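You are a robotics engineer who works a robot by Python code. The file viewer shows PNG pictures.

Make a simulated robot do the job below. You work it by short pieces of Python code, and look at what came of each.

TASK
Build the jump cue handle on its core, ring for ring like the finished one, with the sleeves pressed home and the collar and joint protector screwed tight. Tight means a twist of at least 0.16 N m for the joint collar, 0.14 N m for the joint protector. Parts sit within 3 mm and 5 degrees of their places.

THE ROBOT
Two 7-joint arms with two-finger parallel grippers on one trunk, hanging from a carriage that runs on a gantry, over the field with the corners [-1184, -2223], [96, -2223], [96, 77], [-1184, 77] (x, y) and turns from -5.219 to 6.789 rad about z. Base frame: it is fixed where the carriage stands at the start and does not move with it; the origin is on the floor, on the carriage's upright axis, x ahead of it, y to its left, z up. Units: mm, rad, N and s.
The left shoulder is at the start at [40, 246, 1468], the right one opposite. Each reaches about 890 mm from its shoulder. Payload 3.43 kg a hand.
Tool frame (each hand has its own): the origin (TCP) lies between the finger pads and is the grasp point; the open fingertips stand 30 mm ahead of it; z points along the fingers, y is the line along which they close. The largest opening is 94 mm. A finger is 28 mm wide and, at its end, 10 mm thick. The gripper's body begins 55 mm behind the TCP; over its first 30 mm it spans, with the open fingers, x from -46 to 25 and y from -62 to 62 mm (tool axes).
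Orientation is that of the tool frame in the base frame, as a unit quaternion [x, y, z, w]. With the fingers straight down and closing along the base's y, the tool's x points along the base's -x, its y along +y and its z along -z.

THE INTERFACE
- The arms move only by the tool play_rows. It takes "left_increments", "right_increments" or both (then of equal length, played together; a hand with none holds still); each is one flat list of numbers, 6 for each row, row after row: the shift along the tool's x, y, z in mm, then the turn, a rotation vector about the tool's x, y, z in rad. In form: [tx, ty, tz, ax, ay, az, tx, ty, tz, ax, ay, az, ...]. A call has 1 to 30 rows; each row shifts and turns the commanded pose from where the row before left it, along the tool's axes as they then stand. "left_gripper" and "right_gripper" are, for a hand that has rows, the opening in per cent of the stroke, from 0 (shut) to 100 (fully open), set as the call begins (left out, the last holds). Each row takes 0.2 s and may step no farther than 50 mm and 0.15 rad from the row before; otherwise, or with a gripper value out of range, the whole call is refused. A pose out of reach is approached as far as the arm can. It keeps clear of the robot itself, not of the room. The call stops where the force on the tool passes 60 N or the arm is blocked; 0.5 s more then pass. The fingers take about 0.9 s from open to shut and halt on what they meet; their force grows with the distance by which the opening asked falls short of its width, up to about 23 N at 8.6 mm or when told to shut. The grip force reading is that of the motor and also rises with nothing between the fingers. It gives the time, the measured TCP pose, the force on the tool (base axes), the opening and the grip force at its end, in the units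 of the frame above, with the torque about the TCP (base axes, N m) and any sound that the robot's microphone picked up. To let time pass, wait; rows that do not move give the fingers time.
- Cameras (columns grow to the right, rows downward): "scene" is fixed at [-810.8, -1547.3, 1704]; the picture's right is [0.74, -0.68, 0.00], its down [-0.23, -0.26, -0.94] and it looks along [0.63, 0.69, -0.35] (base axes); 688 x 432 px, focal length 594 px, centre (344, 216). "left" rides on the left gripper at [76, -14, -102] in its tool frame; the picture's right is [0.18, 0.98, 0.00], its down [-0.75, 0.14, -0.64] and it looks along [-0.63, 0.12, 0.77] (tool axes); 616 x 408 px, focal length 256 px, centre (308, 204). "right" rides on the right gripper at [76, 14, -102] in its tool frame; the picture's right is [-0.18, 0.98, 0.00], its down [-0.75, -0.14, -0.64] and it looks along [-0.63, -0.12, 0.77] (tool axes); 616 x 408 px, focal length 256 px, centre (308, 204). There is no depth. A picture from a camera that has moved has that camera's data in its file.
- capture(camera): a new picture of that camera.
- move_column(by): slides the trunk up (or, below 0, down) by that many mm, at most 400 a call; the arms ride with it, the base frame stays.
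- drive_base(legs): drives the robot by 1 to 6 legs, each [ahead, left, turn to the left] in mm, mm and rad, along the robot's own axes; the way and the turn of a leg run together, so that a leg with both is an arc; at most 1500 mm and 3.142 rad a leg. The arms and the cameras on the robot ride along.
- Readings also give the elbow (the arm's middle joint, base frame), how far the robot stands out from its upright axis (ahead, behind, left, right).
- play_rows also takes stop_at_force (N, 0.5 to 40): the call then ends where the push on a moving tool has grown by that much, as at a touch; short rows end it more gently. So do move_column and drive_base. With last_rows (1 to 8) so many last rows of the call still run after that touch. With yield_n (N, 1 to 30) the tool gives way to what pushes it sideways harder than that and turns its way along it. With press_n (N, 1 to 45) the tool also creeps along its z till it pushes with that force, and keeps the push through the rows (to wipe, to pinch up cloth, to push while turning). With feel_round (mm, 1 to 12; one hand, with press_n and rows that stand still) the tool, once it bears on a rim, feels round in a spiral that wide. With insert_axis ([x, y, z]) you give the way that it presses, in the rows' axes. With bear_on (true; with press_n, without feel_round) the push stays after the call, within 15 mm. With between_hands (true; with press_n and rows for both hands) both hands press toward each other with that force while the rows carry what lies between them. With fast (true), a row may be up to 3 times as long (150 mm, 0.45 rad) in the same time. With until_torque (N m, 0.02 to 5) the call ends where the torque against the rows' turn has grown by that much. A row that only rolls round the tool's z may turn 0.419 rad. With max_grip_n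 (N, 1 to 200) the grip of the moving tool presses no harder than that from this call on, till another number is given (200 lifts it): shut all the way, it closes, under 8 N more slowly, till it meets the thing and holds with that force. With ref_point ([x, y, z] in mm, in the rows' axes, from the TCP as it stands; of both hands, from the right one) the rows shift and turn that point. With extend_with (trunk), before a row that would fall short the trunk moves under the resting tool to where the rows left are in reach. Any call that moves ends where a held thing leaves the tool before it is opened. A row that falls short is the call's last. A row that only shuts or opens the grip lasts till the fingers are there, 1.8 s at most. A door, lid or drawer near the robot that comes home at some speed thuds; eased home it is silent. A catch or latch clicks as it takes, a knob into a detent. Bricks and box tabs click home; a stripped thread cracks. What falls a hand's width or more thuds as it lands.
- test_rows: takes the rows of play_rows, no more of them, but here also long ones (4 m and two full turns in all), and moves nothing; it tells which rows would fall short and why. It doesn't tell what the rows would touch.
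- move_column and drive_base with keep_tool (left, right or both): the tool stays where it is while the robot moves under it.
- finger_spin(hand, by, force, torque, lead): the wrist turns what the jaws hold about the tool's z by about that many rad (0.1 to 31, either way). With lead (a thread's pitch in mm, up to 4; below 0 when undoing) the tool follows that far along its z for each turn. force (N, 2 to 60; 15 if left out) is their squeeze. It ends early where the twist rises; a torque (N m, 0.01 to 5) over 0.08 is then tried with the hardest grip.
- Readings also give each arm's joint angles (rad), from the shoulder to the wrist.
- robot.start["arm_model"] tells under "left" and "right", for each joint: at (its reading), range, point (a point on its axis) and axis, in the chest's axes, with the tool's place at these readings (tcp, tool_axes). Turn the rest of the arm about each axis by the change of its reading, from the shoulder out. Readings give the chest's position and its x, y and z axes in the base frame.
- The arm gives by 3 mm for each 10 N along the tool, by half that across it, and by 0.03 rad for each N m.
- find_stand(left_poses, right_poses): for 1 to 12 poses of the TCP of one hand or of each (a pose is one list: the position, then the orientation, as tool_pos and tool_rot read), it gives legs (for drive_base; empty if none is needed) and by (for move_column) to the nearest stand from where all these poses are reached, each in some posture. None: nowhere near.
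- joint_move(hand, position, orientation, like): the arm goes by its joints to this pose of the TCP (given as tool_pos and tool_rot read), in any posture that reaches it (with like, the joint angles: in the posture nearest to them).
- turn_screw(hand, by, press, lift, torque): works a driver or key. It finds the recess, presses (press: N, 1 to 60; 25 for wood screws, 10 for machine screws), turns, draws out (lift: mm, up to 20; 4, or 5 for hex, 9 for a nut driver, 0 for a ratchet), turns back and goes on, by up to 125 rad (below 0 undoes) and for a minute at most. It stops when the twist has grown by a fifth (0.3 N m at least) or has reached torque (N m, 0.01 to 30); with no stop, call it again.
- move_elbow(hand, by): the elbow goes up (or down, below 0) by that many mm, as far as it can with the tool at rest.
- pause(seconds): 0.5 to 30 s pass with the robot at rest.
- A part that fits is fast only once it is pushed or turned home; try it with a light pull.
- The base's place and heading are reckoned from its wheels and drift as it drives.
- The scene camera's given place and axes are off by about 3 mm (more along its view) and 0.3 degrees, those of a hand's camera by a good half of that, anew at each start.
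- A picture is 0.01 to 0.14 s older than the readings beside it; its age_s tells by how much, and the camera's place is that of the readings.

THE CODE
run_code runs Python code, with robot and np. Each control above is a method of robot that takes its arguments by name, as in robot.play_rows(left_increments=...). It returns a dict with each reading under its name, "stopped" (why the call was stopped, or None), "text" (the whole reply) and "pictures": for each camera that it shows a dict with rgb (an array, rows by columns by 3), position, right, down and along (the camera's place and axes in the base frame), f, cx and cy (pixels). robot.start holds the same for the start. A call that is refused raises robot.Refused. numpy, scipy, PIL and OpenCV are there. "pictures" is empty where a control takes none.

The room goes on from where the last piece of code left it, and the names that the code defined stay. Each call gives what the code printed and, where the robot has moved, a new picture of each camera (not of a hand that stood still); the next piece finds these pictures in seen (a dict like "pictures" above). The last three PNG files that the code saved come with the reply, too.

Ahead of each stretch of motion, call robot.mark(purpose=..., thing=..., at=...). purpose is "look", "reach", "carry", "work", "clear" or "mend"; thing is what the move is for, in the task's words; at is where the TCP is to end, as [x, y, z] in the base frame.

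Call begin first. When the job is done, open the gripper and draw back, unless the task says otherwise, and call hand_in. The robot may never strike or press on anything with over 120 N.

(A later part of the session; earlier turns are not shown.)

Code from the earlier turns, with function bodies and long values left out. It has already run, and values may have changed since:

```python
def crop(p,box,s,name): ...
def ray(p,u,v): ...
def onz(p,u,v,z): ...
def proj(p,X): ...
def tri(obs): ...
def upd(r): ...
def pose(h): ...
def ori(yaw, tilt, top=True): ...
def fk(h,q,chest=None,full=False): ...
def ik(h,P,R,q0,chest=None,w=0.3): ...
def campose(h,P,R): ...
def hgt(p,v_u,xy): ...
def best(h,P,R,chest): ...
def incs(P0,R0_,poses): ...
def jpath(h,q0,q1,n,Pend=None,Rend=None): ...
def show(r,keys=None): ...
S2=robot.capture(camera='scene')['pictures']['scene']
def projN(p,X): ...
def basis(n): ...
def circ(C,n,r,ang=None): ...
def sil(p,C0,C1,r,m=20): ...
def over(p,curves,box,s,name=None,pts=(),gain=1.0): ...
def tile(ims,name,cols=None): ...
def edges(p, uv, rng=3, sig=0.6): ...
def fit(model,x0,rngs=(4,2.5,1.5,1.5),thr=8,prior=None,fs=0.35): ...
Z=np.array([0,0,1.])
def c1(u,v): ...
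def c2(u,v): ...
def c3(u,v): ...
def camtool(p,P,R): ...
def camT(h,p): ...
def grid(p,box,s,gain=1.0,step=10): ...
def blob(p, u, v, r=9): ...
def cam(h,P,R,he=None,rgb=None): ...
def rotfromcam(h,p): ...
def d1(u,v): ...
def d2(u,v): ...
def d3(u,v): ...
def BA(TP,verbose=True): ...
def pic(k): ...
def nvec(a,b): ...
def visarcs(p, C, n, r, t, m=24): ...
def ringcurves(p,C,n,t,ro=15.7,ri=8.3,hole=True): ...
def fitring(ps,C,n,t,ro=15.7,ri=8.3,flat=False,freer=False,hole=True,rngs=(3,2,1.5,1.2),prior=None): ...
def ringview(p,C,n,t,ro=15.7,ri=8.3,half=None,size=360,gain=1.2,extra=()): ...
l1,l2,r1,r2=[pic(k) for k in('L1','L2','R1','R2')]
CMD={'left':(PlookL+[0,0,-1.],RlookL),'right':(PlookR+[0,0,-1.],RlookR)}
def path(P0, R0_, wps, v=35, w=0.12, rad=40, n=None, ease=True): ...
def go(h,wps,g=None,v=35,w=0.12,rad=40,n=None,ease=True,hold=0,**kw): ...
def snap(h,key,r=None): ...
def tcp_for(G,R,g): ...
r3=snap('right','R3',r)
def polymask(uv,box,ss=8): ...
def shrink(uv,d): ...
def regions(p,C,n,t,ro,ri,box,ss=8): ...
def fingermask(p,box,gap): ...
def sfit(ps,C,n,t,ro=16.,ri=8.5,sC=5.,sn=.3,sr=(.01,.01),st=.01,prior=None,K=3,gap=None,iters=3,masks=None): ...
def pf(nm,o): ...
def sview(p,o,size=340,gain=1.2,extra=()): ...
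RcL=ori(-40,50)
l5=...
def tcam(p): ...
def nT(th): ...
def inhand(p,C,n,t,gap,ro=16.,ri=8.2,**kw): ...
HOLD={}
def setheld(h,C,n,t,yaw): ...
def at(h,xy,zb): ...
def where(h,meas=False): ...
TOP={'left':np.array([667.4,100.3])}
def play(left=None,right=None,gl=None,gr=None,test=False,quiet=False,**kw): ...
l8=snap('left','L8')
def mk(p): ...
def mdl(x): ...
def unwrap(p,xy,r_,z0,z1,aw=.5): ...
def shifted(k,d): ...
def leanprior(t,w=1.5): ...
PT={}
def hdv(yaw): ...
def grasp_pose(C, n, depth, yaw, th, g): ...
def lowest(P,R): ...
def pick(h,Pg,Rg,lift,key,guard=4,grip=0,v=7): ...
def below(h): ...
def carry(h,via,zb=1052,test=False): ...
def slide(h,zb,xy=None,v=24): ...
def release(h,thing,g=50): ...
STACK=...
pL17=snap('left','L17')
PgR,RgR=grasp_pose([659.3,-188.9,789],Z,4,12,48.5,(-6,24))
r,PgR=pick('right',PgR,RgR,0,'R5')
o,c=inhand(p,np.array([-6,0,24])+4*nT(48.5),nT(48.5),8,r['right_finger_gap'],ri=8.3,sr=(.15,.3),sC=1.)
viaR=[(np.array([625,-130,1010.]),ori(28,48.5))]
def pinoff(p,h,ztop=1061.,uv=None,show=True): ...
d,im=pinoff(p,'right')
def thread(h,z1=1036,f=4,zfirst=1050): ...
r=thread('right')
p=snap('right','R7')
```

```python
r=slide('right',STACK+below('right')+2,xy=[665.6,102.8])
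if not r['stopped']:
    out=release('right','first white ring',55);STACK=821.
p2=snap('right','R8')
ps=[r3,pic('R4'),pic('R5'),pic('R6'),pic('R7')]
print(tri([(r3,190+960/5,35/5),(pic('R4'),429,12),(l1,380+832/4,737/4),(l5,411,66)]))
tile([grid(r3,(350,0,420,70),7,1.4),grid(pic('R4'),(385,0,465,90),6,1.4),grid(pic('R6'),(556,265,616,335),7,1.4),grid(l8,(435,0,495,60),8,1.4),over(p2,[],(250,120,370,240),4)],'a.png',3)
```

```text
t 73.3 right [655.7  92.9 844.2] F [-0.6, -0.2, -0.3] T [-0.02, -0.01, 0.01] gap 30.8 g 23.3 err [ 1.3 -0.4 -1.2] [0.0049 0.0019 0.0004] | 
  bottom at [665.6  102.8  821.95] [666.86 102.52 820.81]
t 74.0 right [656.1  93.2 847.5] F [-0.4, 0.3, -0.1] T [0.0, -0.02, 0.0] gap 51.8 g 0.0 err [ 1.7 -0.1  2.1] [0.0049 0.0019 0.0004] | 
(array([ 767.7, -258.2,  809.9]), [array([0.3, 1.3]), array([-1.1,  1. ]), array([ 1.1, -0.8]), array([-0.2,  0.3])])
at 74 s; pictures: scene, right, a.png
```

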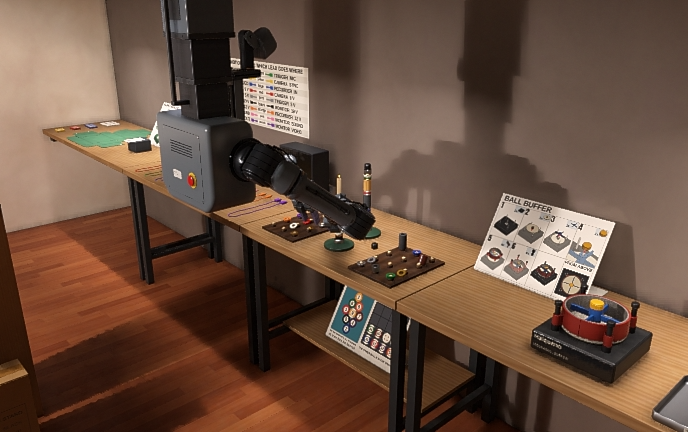

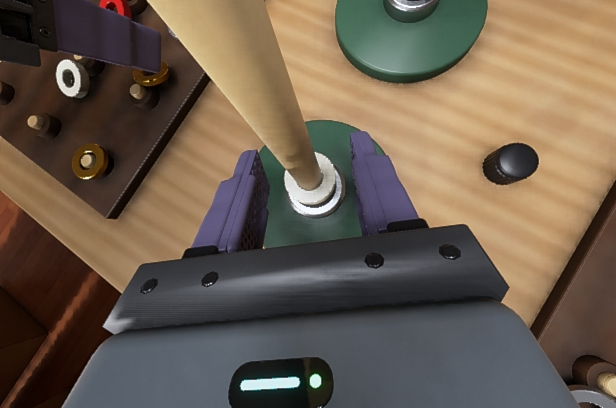

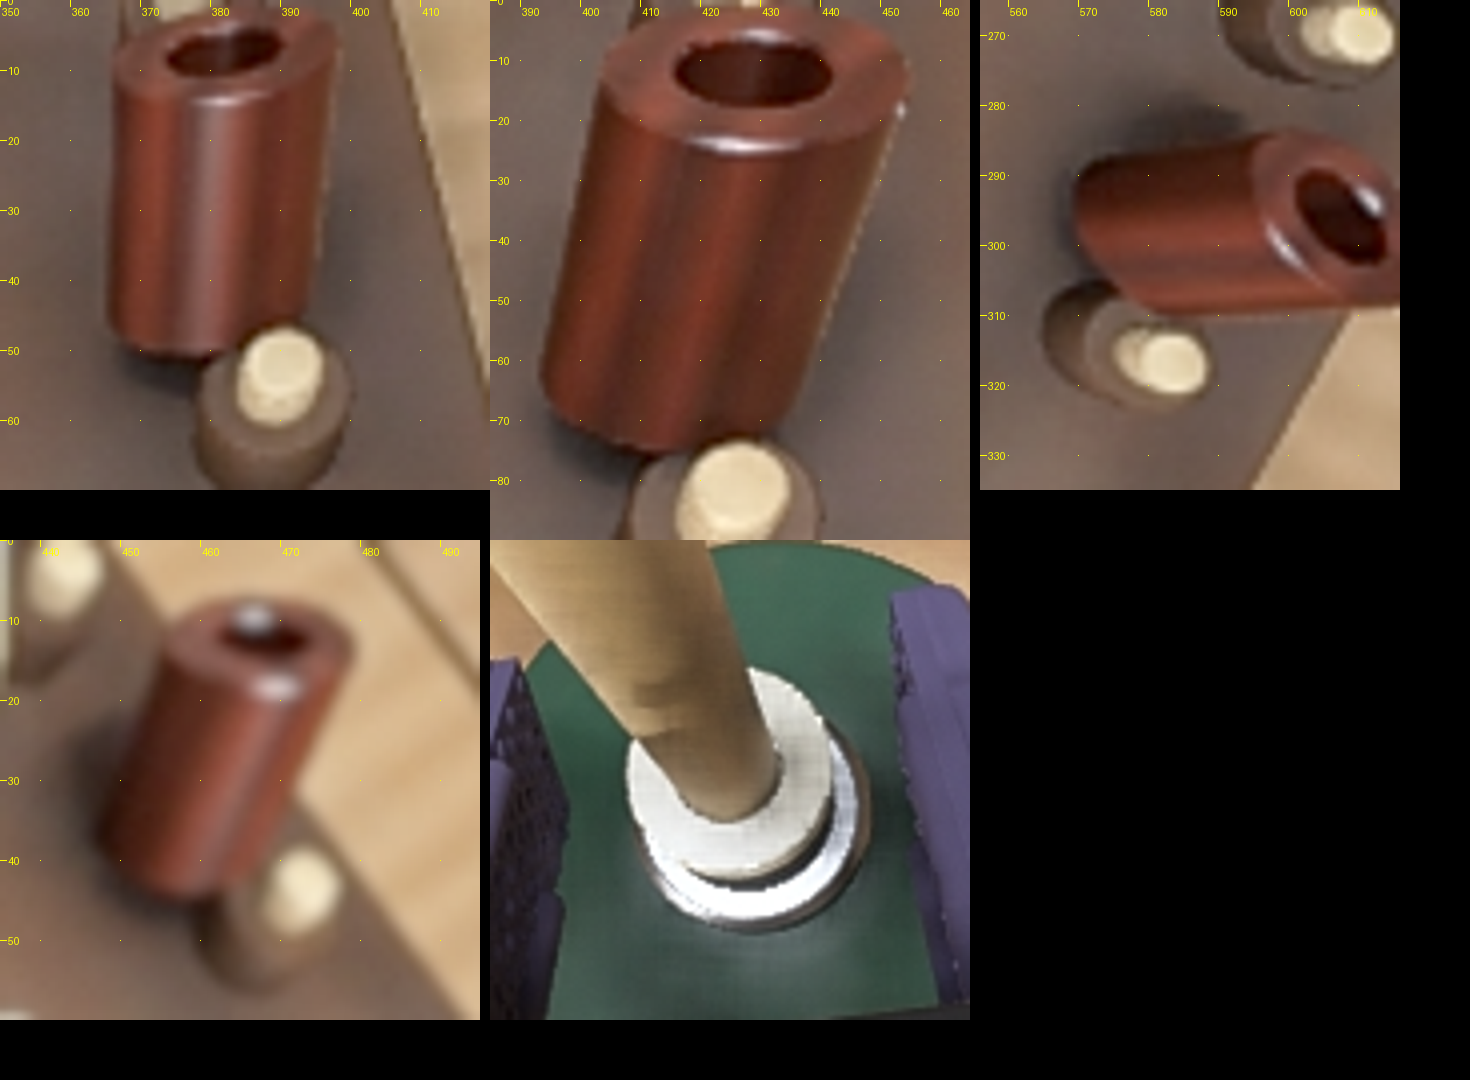

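```python
ps=[r3,pic('R4'),pic('R6'),l8]
C=np.array([767.5,-257.5,809.]);n=nvec(.35,.06)
o=sfit(ps,C,n,34,ri=8.3,sr=(.01,.3),sn=.1,st=1,iters=4);pf('rose',o);PT['rose']=o;print('low',o['C'][2]-o['t']*o['n'][2]-16*np.hypot(*o['n'][:2]),'bottom',o['C']-o['n']*o['t'])
tile([sview(p,o,420,1.4) for p in ps],'a.png')
for p in ps[:2]:
    o2=sfit([p],o['C'],o['n'],34,ri=8.3,sr=(.01,.3),sn=.1,prior=leanprior(34));pf('rose',o2)
```

```text
rose [ 769.62 -259.06  806.89] [0.263 0.025 0.965] tilt 15.3 t 34.77 ro 16.00 ri 8.44 [np.float64(15.8), np.float64(12.7), np.float64(11.1), np.float64(12.5)] [0.1  0.09 0.11 0.11 0.1 ]
low 769.1375111952734 bottom [ 760.48585298 -259.92857445  773.35902939]
rose [ 769.87 -258.36  807.62] [0.277 0.094 0.956] tilt 17.0 t 34.00 ro 16.00 ri 8.22 [np.float64(14.0)] [0.41 0.25 0.34 0.22 0.3 ]
rose [ 770.63 -259.46  806.8 ] [ 0.325 -0.003  0.946] tilt 19.0 t 34.00 ro 16.00 ri 8.30 [np.float64(10.3)] [0.26 0.09 0.27 0.12 0.11]
at 74 s; pictures: a.png
```

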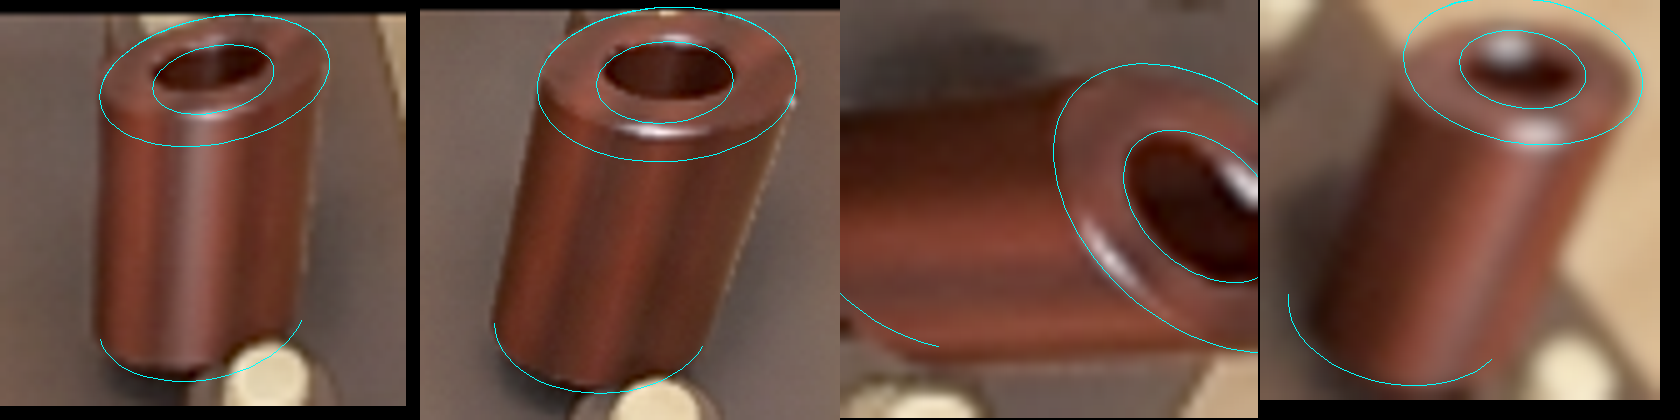

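```python
ims=[]
for tl in(.42,.5):
    n=nvec(tl*.97,tl*.24);C=np.array([768.,-257.,809.])
    o=sfit(ps[:2],C,n,34,ri=8.3,sr=(.01,.3),sn=.1,st=.5,iters=4,K=2);pf('rose',o);print('low',o['C'][2]-o['t']*o['n'][2]-16*np.hypot(*o['n'][:2]),'bottom',o['C']-o['n']*o['t'])
    ims+=[sview(p,o,420,1.4) for p in ps]
tile(ims,'a.png',4)
```

```text
rose [ 771.21 -259.43  806.87] [ 0.362 -0.007  0.932] tilt 21.3 t 34.50 ro 16.00 ri 7.96 [np.float64(18.0), np.float64(14.7)] [0.31 0.1  0.31 0.13 0.11]
low 768.9172227729483 bottom [ 758.70189233 -259.18501107  774.71767172]
rose [ 769.08 -258.93  809.05] [ 0.37  -0.005  0.929] tilt 21.7 t 34.43 ro 16.00 ri 7.93 [np.float64(12.0), np.float64(10.1)] [0.21 0.08 0.21 0.11 0.09]
low 771.1463865877071 bottom [ 756.33244556 -258.74238712  777.07178094]
at 74 s; pictures: a.png
```

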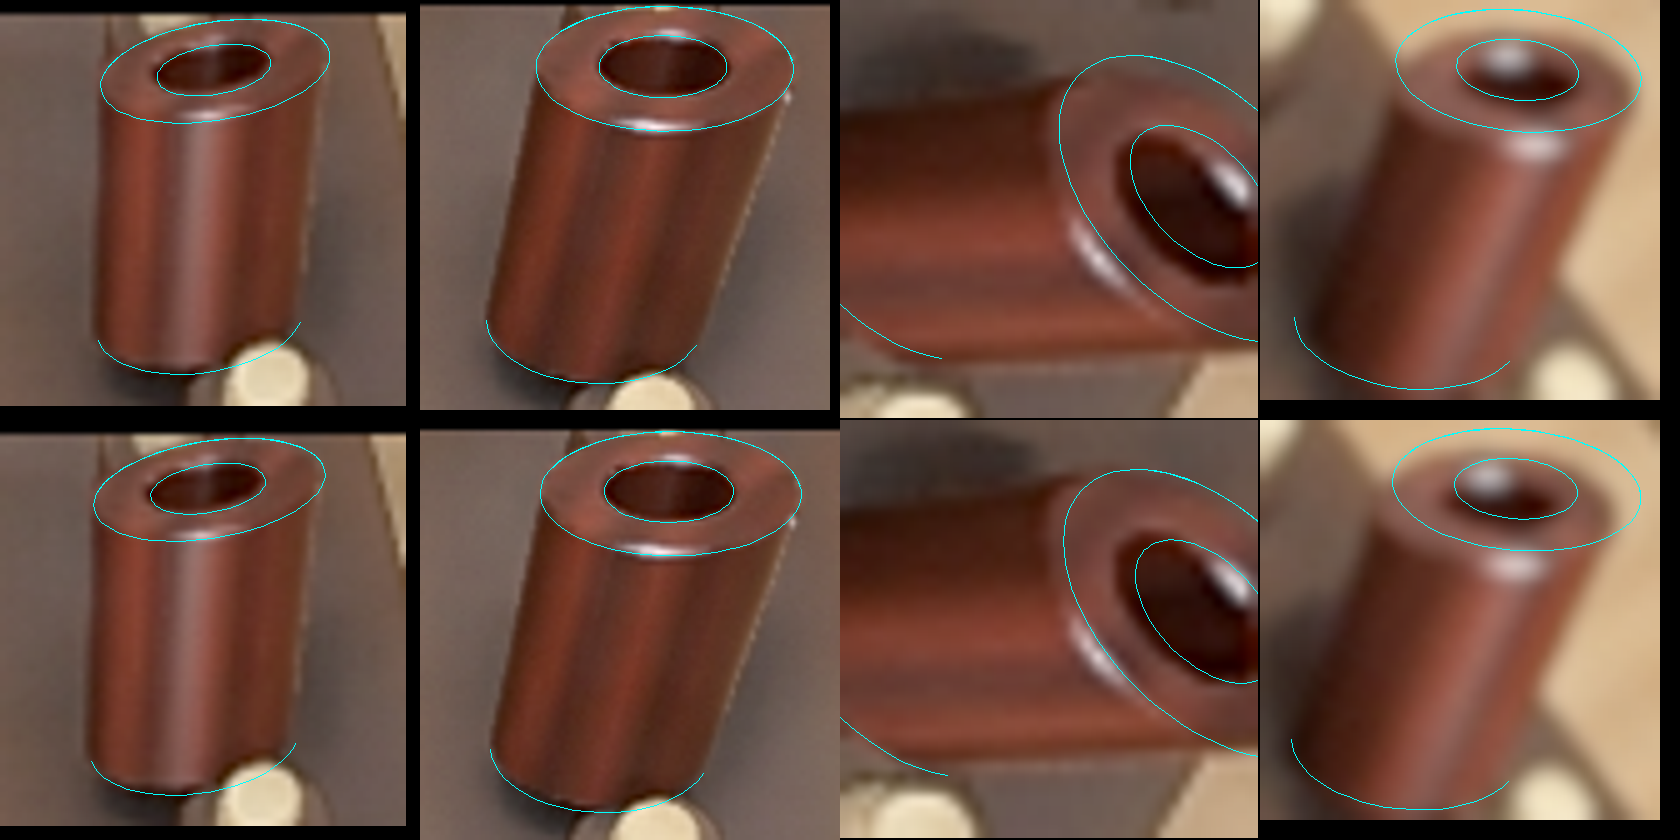

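```python
PT['rose']=dict(C=np.array([768.5,-259,808.5]),n=nvec(.37,0.0),t=34,ro=16,ri=8.2)
PgR,RgR=grasp_pose(PT['rose']['C'],PT['rose']['n'],14,0,50,(-1,20.5));print(PgR,lowest(PgR,RgR))
pre=PgR+[-12,0,42]
pr=path(*CMD['right'],[out,(pre+[-50,60,30],ori(10,34)),(pre,RgR)],rad=45)
t=play(right=pr,test=True)
if 'every row' in t:
    robot.mark(purpose='reach',thing='rosewood sleeve',at=PgR.tolist())
    r=play(right=pr,gr=58)
    p=snap('right','R9');o=sfit([p],PT['rose']['C'],PT['rose']['n'],34,ri=8.1,sr=(.01,.3),sn=.05,gap=[54],prior=leanprior(34),K=2);pf('rose',o);ro9=o
    sview(p,o,700,1.4).save('a.png')
for nm,C,t in(('orange',[658.8,437.6,789],8),('S2',[734.1,287.7,786],5)):
    o=sfit([pL17],C,Z,t,sC=[3,3,.01],sn=.0001,sr=(.3,.3));pf(nm,o)
o=sfit([pL17],PT['red']['C'],PT['red']['n'],8,sC=[3,3,.01],sn=.0001,sr=(.3,.3));pf('red',o)
```

```text
[ 754.4867185 -259.         814.0198378] 781.0
test 14 every row is in reach
t 77.3 right [ 743.7 -258.8  855.7] F [-0.5, -0.6, 0.1] T [0.03, -0.03, 0.02] gap 54.6 g 0.0 err [ 1.2  0.2 -0.3] [ 0.0039  0.0066 -0.0073] | 
rose [ 769.25 -258.98  808.27] [0.418 0.065 0.906] tilt 25.0 t 34.00 ro 16.00 ri 9.32 [np.float64(3.8)] [0.08 0.08 0.4  0.13 0.14]
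orange [656.87 437.66 789.  ] [0. 0. 1.] tilt 0.0 t 8.00 ro 16.09 ri 8.23 [np.float64(9.9)] [0.02 0.02 0.   0.   0.  ]
S2 [732.42 287.43 786.  ] [0. 0. 1.] tilt 0.0 t 5.00 ro 16.02 ri 8.20 [np.float64(6.8)] [0.02 0.02 0.   0.   0.  ]
red [708.67 364.42 785.4 ] [-0.416 -0.035  0.909] tilt 24.7 t 8.00 ro 15.95 ri 8.22 [np.float64(6.3)] [0.02 0.02 0.   0.   0.  ]
at 77 s; pictures: scene, right, a.png
```

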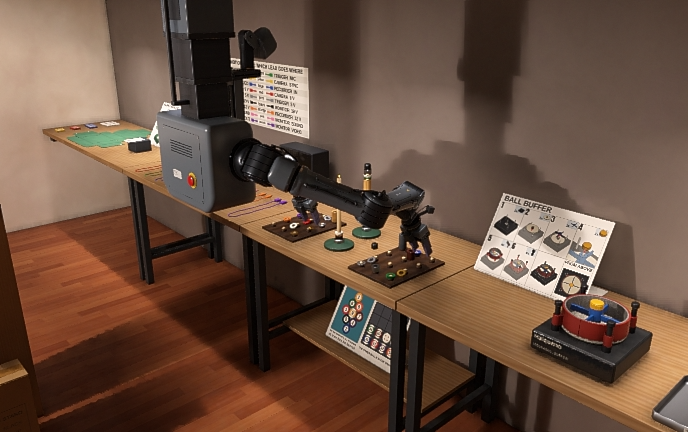

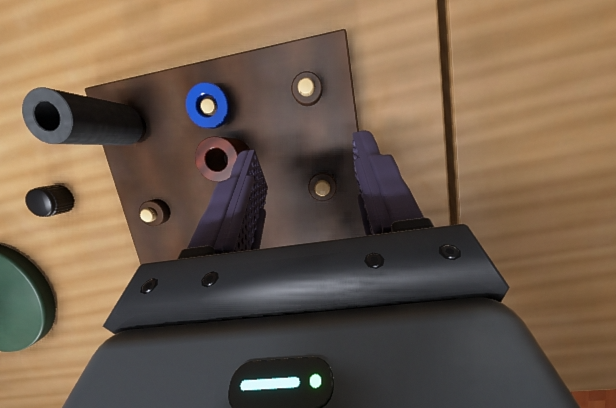

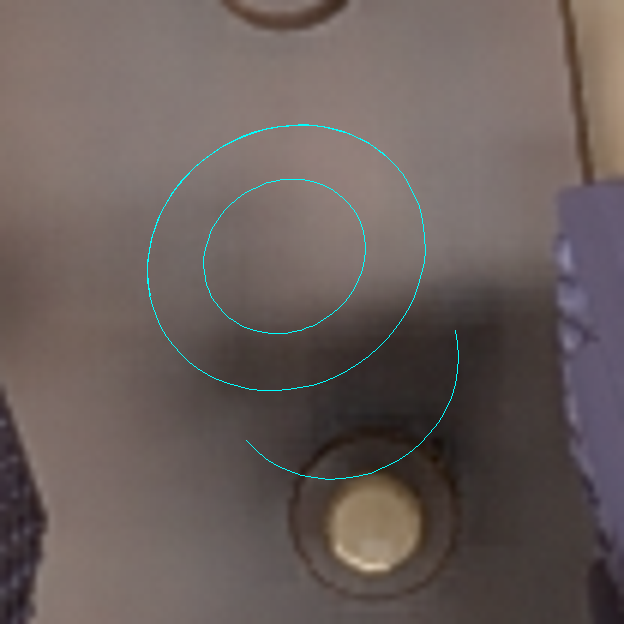

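```python
print(r['text'])
p=pic('R9');S3=seen['scene']
tile([grid(p,(160,70,280,230),6,1.5),over(S3,[],(385,225,445,285),12,gain=1.3)],'a.png')
over(S2,[],(385,225,445,285),12,gain=1.3).save('b.png')
for z in(789,800,809,815): print(z,onz(p,216,158.5,z).round(1))
print(onz(p,208,105,789).round(1),onz(p,321,188,789).round(1),onz(p,148,215,789).round(1),projN(p,[734.5,-188.5,789]))
```

```text
time: 77.3
left_tool_pos: [669.5, 291.2, 836.2]
left_tool_rot: [0.967, 0.121, 0.223, -0.02]
left_force: [0.7, -0.1, -0.2]
left_torque: [0.0, 0.0, -0.05]
left_finger_gap: 51.3
left_grasp_force: 0.0
left_joint angles: [0.778, 0.585, -0.892, 1.508, -1.227, -0.969, -0.929]
left_elbow: [351.8, 480.7, 1053.5]
right_tool_pos: [743.7, -258.8, 855.7]
right_tool_rot: [0.97, -0.004, 0.241, -0.001]
right_force: [-0.5, -0.6, 0.1]
right_torque: [0.03, -0.03, 0.02]
right_finger_gap: 54.6
right_grasp_force: 0.0
right_joint angles: [0.998, 0.763, -1.115, 1.274, -0.956, -0.532, -1.403]
right_elbow: [359.0, -387.4, 1118.7]
right joints allow a turn about the tool's z of: [6.283, -2.269]
trunk travel left (down, up): [-565.0, 216.0]
robot x, y, heading: [92.5, 69.2, 0.003]
stands out: [691.0, 94.0, 498.0, 538.0]
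chest position: [89.7, 68.6, 1250.9]
chest axes: [[1.0, 0.0, 0.0], [0.0, 1.0, -0.0001], [0.0, 0.0001, 1.0]]
789 [ 771.  -184.6  789. ]
800 [ 770.6 -189.7  800. ]
809 [ 770.2 -193.8  809. ]
815 [ 770.  -196.6  815. ]
[ 810.5 -188.3  789. ] [ 735.1 -262.1  789. ] [ 735.2 -114.2  789. ] [231.28250096 202.77182623]
at 77 s; pictures: a.png, b.png
```

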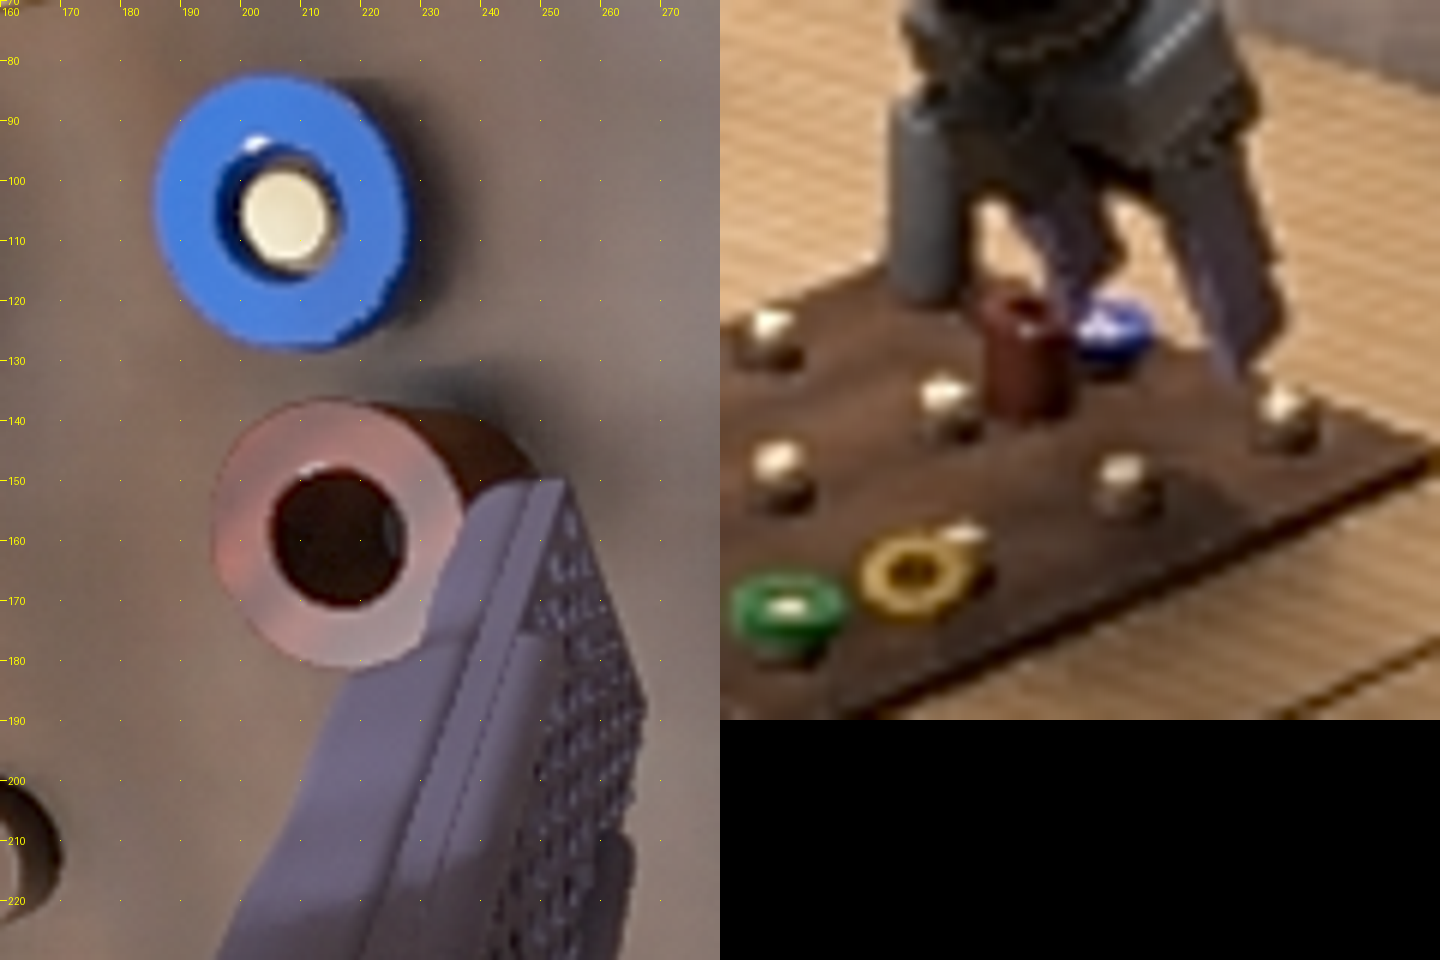

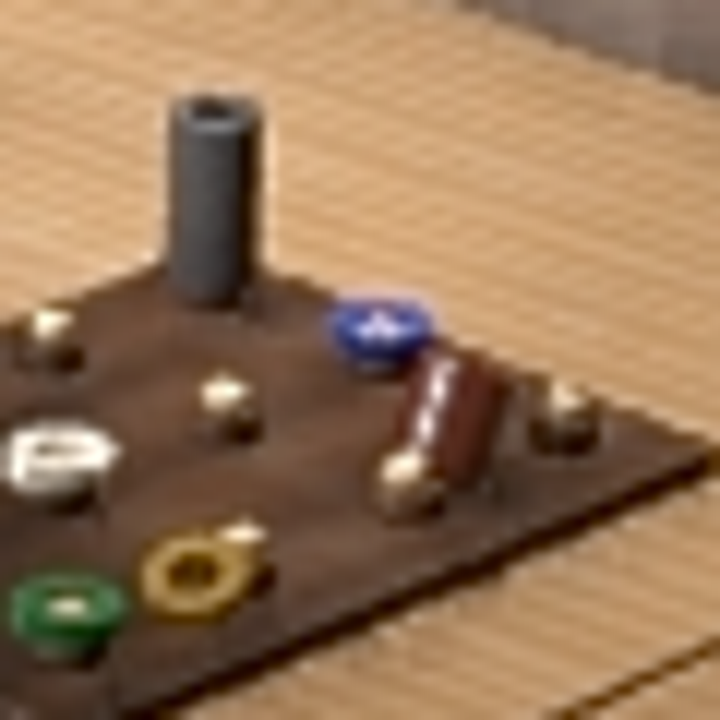

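```python
o=sfit([p],[770.4,-191.8,805],Z,34,ri=8.2,sr=(.01,.3),sn=.03,gap=[54],sC=[3,3,1],K=2);pf('rose',o);PT['rose']=o
sview(p,o,500,1.4).save('b.png')
n=nvec(.395,.118);C=np.array([681.0,291.8,781.6])
Pg,Rg=grasp_pose(C+[.9,0,0],n,2.5,15,50,(-8,25));print(Pg,lowest(Pg,Rg))
robot.mark(purpose='reach',thing='second gold ring',at=Pg.tolist())
r,Pg=pick('left',Pg,Rg,0,'L18')
robot.mark(purpose='carry',thing='second gold ring',at=tcp_for([666.6,102,830],RcL,(-8,25)).tolist())
r=go('left',[(Pg+n*25,Rg)],v=12,ease=False)
p=snap('left','L18');o,c=inhand(p,np.array([-8,0,25])+2.5*nT(50),nT(50),5,r['left_finger_gap'],ri=8.5)
sview(c,o,600,1.3).save('a.png')
```

```text
rose [ 769.35 -191.75  804.24] [-0.013  0.002  1.   ] tilt 0.8 t 34.00 ro 16.00 ri 8.56 [np.float64(7.8)] [0.04 0.08 0.18 0.14 0.14]
[677.33230688 290.89266266 805.31861483] 771.9
t 79.0 left [676.9 289.4 805.7] F [-0.5, 0.0, -0.6] T [-0.02, 0.0, -0.04] gap 51.3 g 0.1 err [-0.4 -1.5  0.4] [-0.0037 -0.0026  0.0018] | 
t 80.0 left [676.9 289.5 806. ] F [0.3, 0.5, -0.2] T [0.0, 0.04, 0.0] gap 30.9 g 22.5 err [-0.4 -1.4  0.7] [-0.0037 -0.0026  0.0018] | 
t 81.0 left [686.8 292.4 828.4] F [-0.4, 0.3, -0.4] T [0.03, 0.0, -0.02] gap 30.9 g 22.7 err [-0.4 -1.4  0.3] [-0.0037 -0.0026  0.0018] | 
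inhand C [-5.68  0.37 23.68] theta 51.0 ny 0.150 ro 16.00 ri 8.56 [np.float64(8.4)] [0.09 0.06 0.12 0.14 0.22]
at 81 s; pictures: scene, left, b.png, a.png
```

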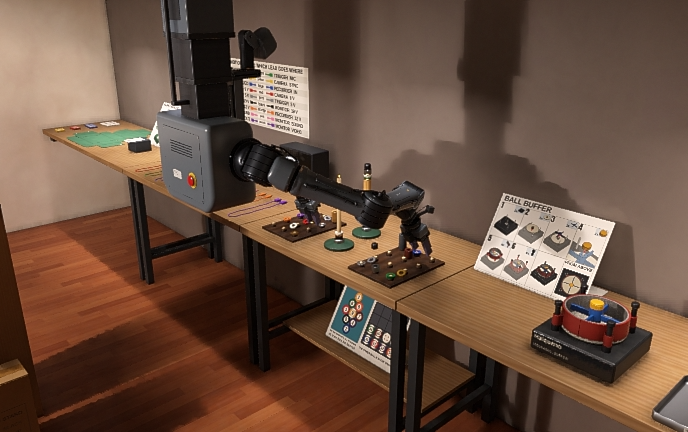

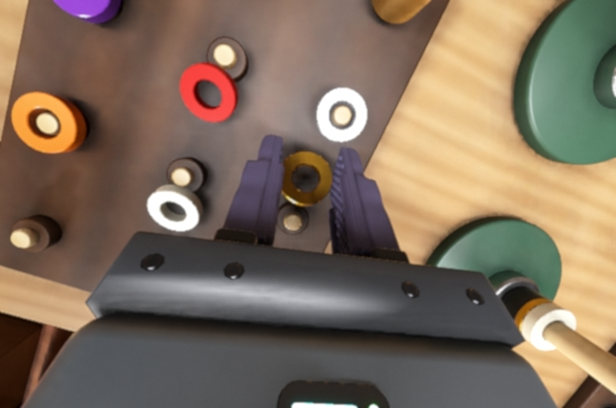

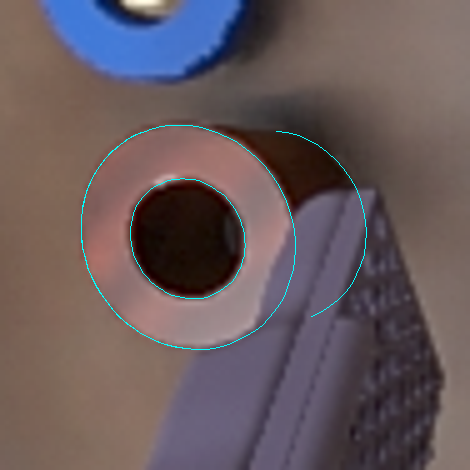

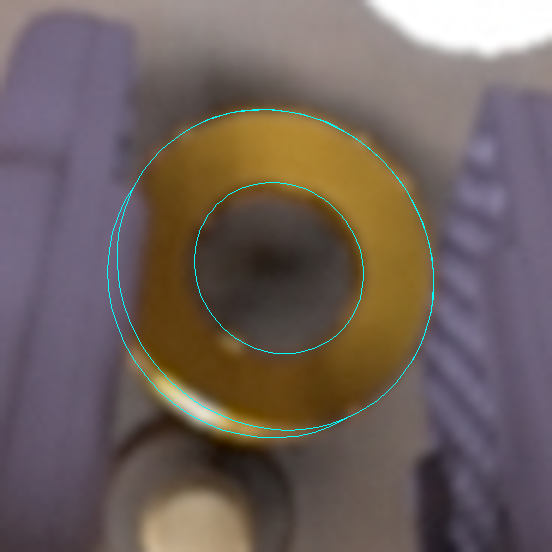

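```python
setheld('left',o['C']*[1,0,1],nT(50.3),5,-40);print(below('left'))
r=carry('left',[(np.array([640,250,1020.]),ori(-15,42))])
p=snap('left','L19');o2,c=inhand(p,o['C'],nT(50),5,r['left_finger_gap'],ri=8.5)
o3,c=inhand(p,o['C'],o['n'],5,r['left_finger_gap'],ri=8.5)
d,im=pinoff(p,'left')
tile([over(p,[],(270,140,345,215),8,gain=1.),over(pic('L13'),[],(270,140,345,215),8,gain=1.),sview(c,o2,600,1),im],'a.png',2)
```

```text
5.439379608511496
t 84.8 left [ 654.5  110.6 1077.6] F [0.1, -0.3, -0.1] T [0.0, 0.01, 0.01] gap 30.9 g 23.3 err [-1.6 -0.9  1.1] [ 0.0012 -0.0022 -0.0023] | 
inhand C [-7.07 -0.14 25.58] theta 50.1 ny -0.041 ro 16.00 ri 8.75 [np.float64(19.3)] [0.21 0.07 0.3  0.26 0.3 ]
inhand C [-9.91  0.61 29.64] theta 45.6 ny 0.096 ro 16.00 ri 8.94 [np.float64(19.4)] [0.18 0.06 0.24 0.3  0.25]
pin [305.38 175.26   5.29   5.05   0.32] offset [0.63 0.7 ] -> TOP [667.93 102.8 ]
at 85 s; pictures: scene, left, a.png
```

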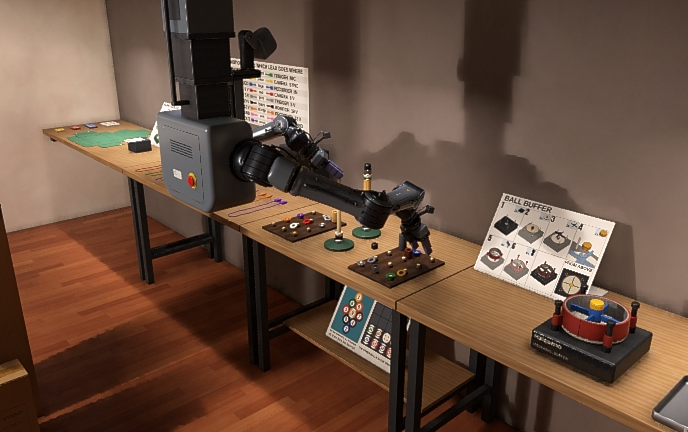

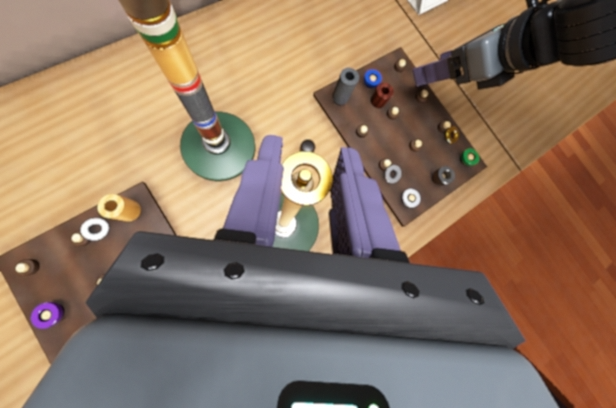

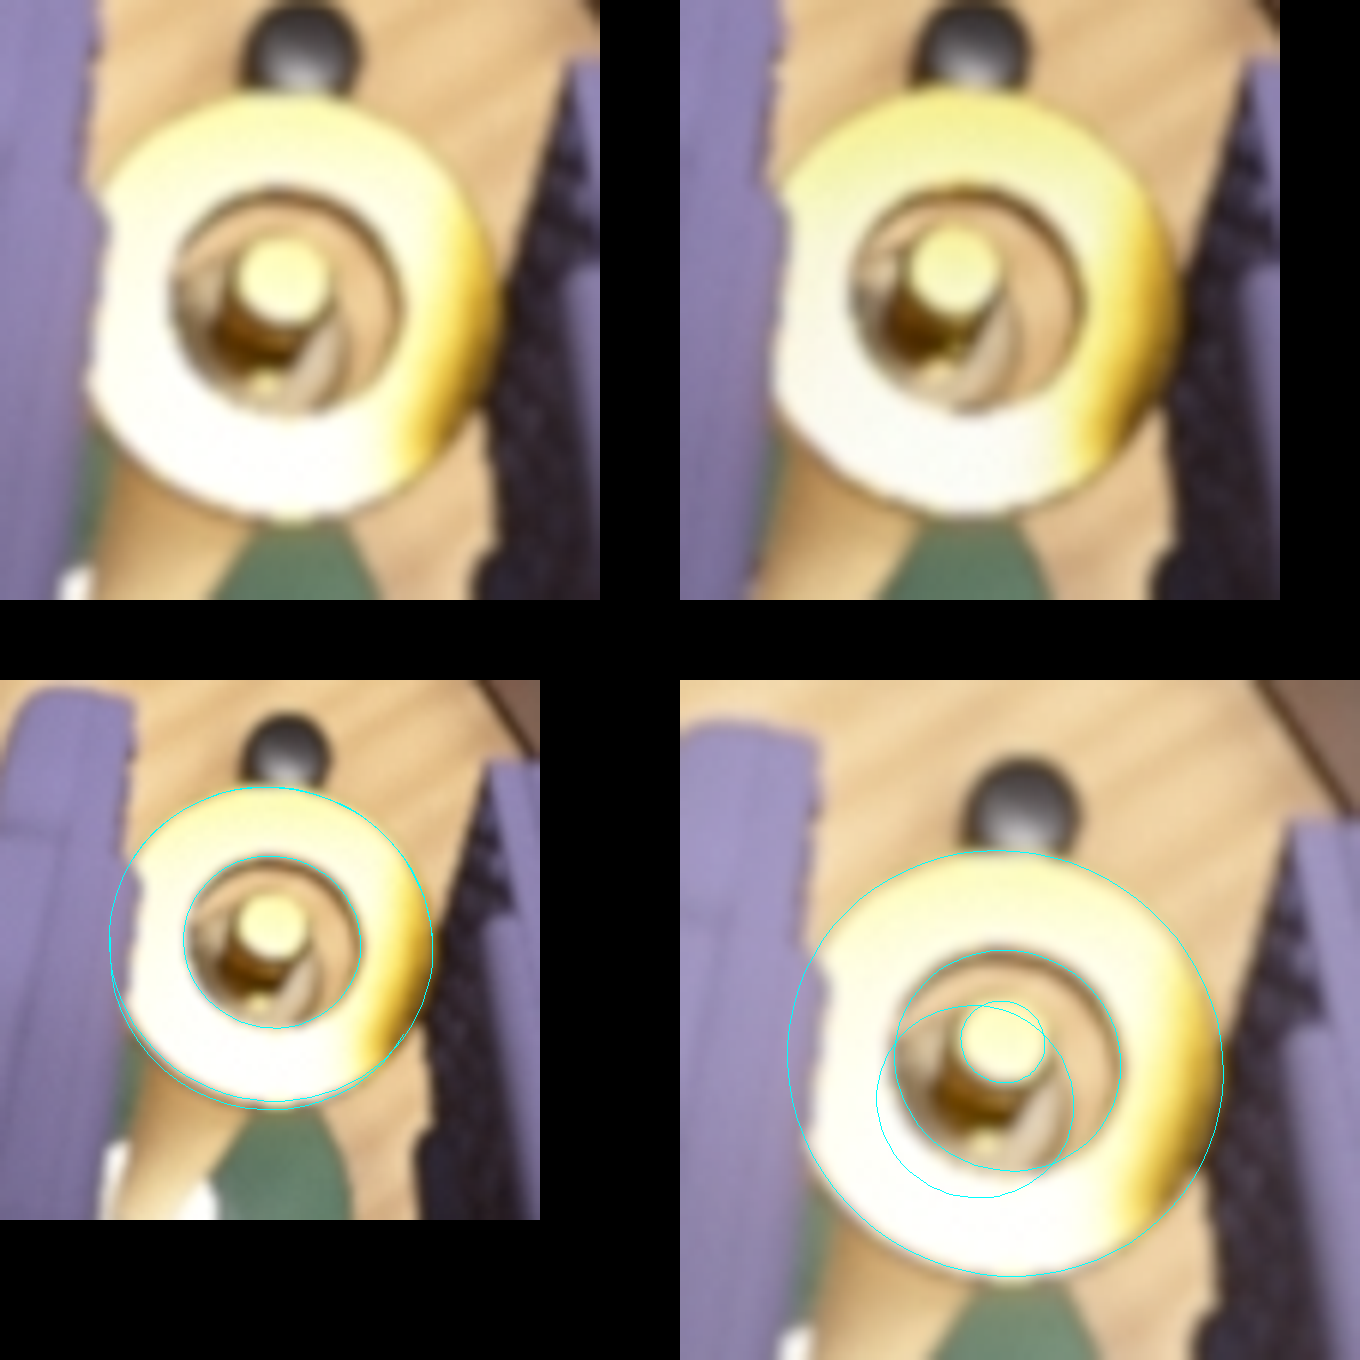

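```python
HOLD['left']['C']=np.array([-7.0,0,25.5]);d,im=pinoff(p,'left');TOP['left']=where('left')[:2]+.7*d;print(TOP['left'])
r=thread('left')
if not r['stopped']:
    r=slide('left',STACK+below('left')+2.5,xy=[667.1,102.4])
    if not r['stopped']:
        out=release('left','second gold ring',55);STACK=826.
p2=snap('left','L20');over(p2,[],(250,120,370,240),5).save('a.png')
```

```text
pin [305.39 175.27   5.29   5.05   0.31] offset [0.2  1.05] -> TOP [667.92 102.79]
[667.85670002 102.47773463]
t 86.2 left [ 654.   110.6 1063.2] F [0.7, -1.2, 0.4] T [0.01, 0.0, -0.01] gap 30.9 g 22.9 err [-2.3 -1.6  0.5] [ 0.0012 -0.0022 -0.0023] | 
  bottom at [ 667.86  102.48 1036.  ] [ 665.64  100.87 1036.54]
t 88.7 left [655.1 110.9 854.6] F [2.4, -0.3, 1.9] T [0.01, -0.07, 0.01] gap 30.9 g 23.1 err [-0.4 -1.2  1.2] [-0.0026 -0.0075  0.0014] | 
  bottom at [667.1  102.4  826.76] [666.92 101.11 828.04]
t 89.7 left [653.9 111.  852.2] F [0.6, 0.1, 0.7] T [-0.01, -0.03, 0.03] gap 51.5 g 0.0 err [-1.6 -1.1 -1.2] [ 0.005   0.0031 -0.0018] |
at 90 s; pictures: scene, left, a.png
```

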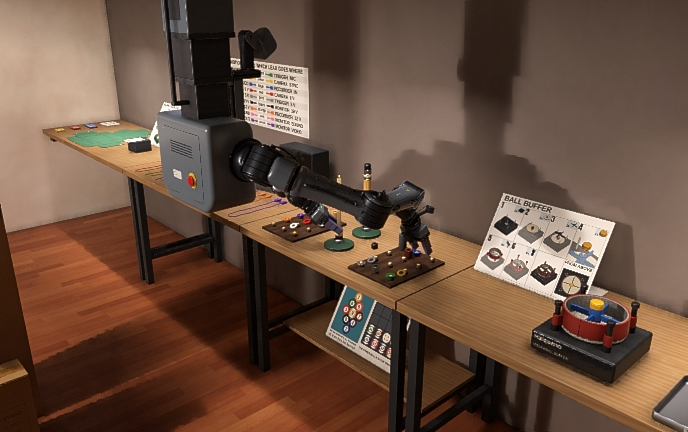

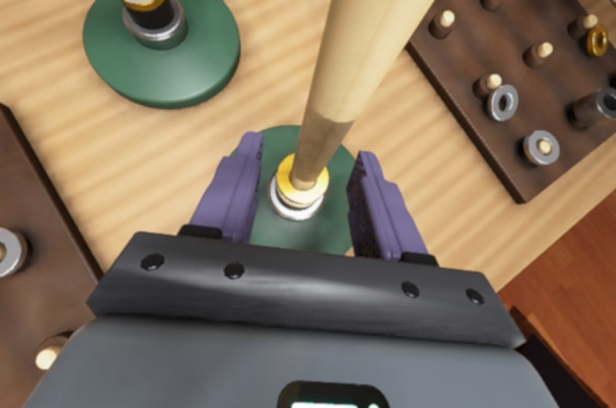

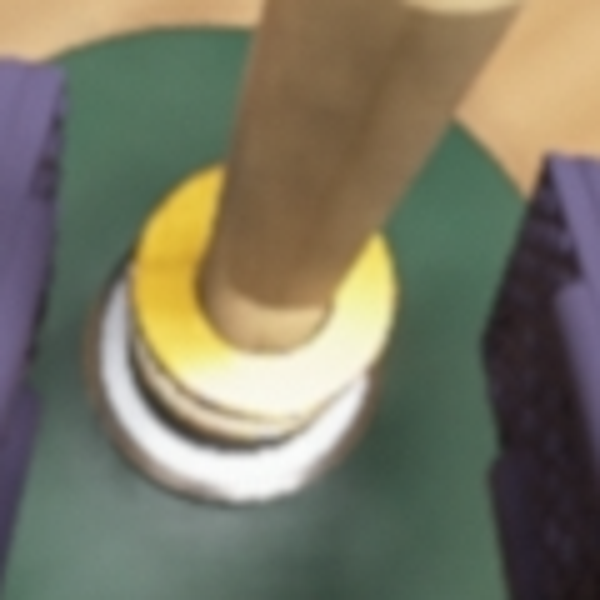

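```python
PgL,RgL=grasp_pose([734.1,287.7,786],Z,2.5,-8,49,(-6.5,24.5));print(PgL,lowest(PgL,RgL))
PgR,RgR=grasp_pose([769.6,-191.8,805],Z,13,8,50,(-1,20.5));print(PgR,lowest(PgR,RgR))
pl=path(*CMD['left'],[out,(PgL+[-60,-15,62],RgL),(PgL+[-6,0,32],RgL)],rad=40)
pre=PgR+[-14,-2,46]
pr=path(*CMD['right'],[(pre,RgR)],n=len(pl))
t=play(left=pl,right=pr,test=True)
if 'every row' in t:
    robot.mark(purpose='reach',thing='rosewood sleeve',at=PgR.tolist())
    r=play(left=pl,right=pr)
    pL=snap('left','L21');p=snap('right','R10')
    o=sfit([p],[769.6,-191.8,805],Z,34,ri=8.4,sr=(.01,.3),sn=.02,gap=[54],sC=[3,3,.7],K=2);pf('rose',o)
    oL=sfit([pL],[734.1,287.7,786],Z,5,sC=[3,3,.01],sn=.0001,sr=(.3,.3),gap=[51]);pf('S2',oL)
    tile([sview(p,o,600,1.4),sview(pL,oL,600)],'a.png')
```

```text
[720.01244544 289.67987668 804.47905848] 774.2
[ 754.68545034 -193.89610326  805.94319044] 775.9
test 11 every row is in reach
t 92.4 left [712.3 288.4 836.9] F [-0.7, 0.0, -0.5] T [0.0, -0.02, 0.01] gap 51.5 g 0.1 err [-1.7 -1.3  0.4] [-0.0027 -0.0028 -0.0045] | 
t 92.4 right [ 741.6 -195.2  851.6] F [-0.3, -0.5, -0.6] T [0.0, 0.01, 0.03] gap 54.6 g 0.0 err [ 0.9  0.7 -0.3] [ 0.0049  0.0085 -0.0046] | 
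rose [ 768.32 -193.62  804.12] [0.002 0.051 0.999] tilt 2.9 t 34.00 ro 16.00 ri 9.42 [np.float64(12.2)] [0.17 0.13 0.39 0.18 0.16]
S2 [733.35 286.33 786.  ] [0. 0. 1.] tilt 0.0 t 5.00 ro 16.13 ri 8.11 [np.float64(7.2)] [0.02 0.02 0.   0.   0.  ]
at 92 s; pictures: scene, right, left, a.png
```

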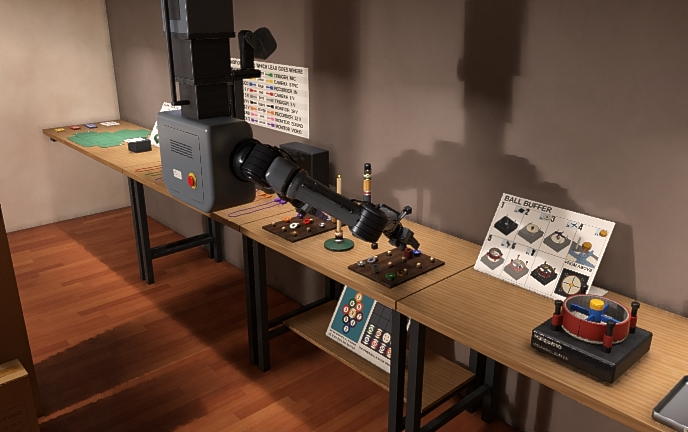

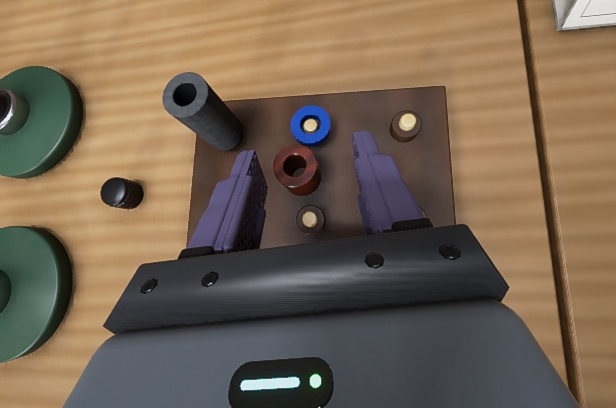

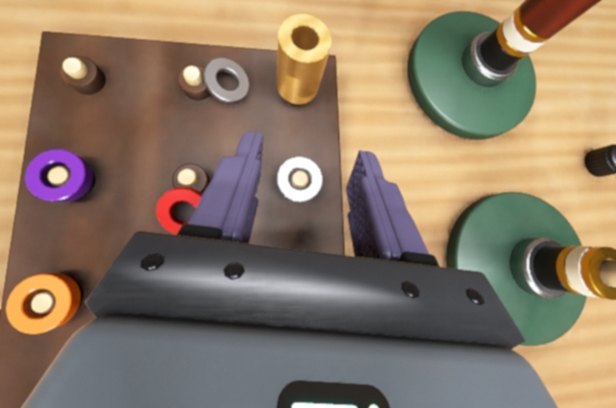

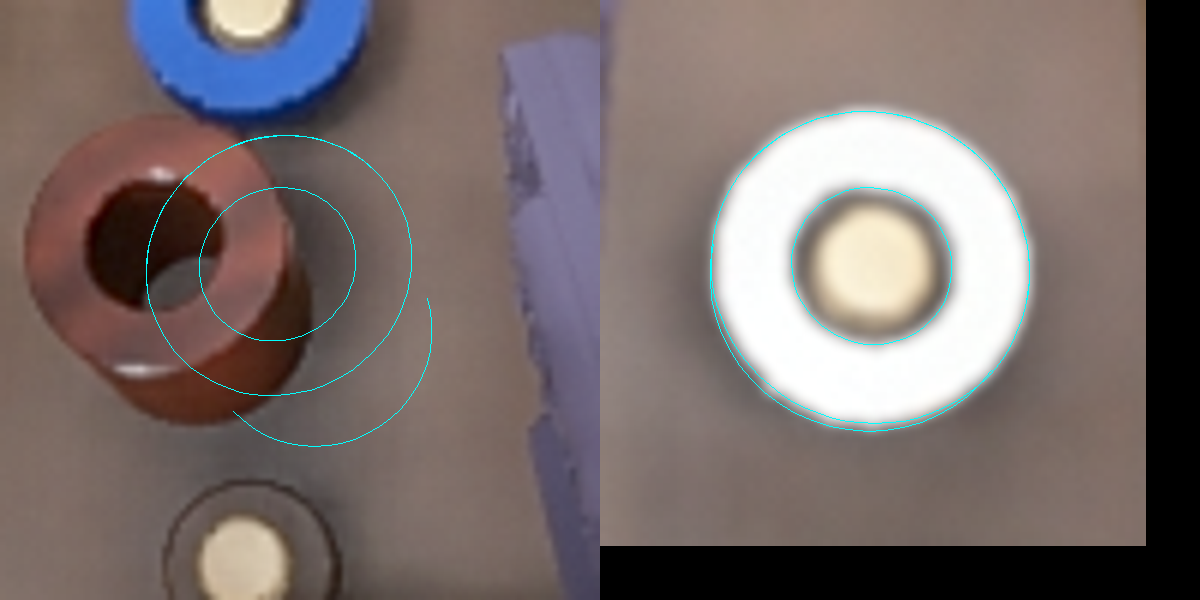

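```python
C=onz(p,294.5,165.5,805);o=sfit([p],C,Z,34,ri=8.4,sr=(.01,.3),sn=.03,gap=[54],sC=[3,3,.7],K=2);pf('rose',o)
r=robot.pause(seconds=0.5);upd(r)
p2=snap('right','R11');o2=sfit([p2],o['C'],Z,34,ri=8.4,sr=(.01,.3),sn=.03,gap=[54],sC=[3,3,.7],K=2);pf('rose',o2)
print(projN(p,o['C']),projN(p2,o2['C']))
ob=sfit([p2],[810.3,-188.4,789],Z,8,sC=[3,3,.01],sn=.0001,sr=(.3,.3));pf('blue',ob)
tile([sview(p,o,600,1.4),sview(p2,o2,600,1.4)],'a.png')
for k,uv in(('L19',(381,89)),): print(onz(pic(k),*uv,805))
```

```text
rose [ 771.   -178.7   804.74] [-0.006  0.003  1.   ] tilt 0.4 t 34.00 ro 16.00 ri 8.43 [np.float64(8.7)] [0.09 0.06 0.22 0.08 0.08]
rose [ 771.01 -178.59  804.79] [-0.006  0.002  1.   ] tilt 0.3 t 34.00 ro 16.00 ri 8.43 [np.float64(8.3)] [0.1  0.06 0.24 0.08 0.08]
[294.5217374  165.71951204] [294.5582837 166.0458952]
blue [ 810.24 -187.41  789.  ] [0. 0. 1.] tilt 0.0 t 8.00 ro 16.18 ri 8.34 [np.float64(9.3)] [0.03 0.03 0.   0.   0.  ]
[ 776.02526977 -174.5059081   805.        ]
at 93 s; pictures: scene, a.png
```

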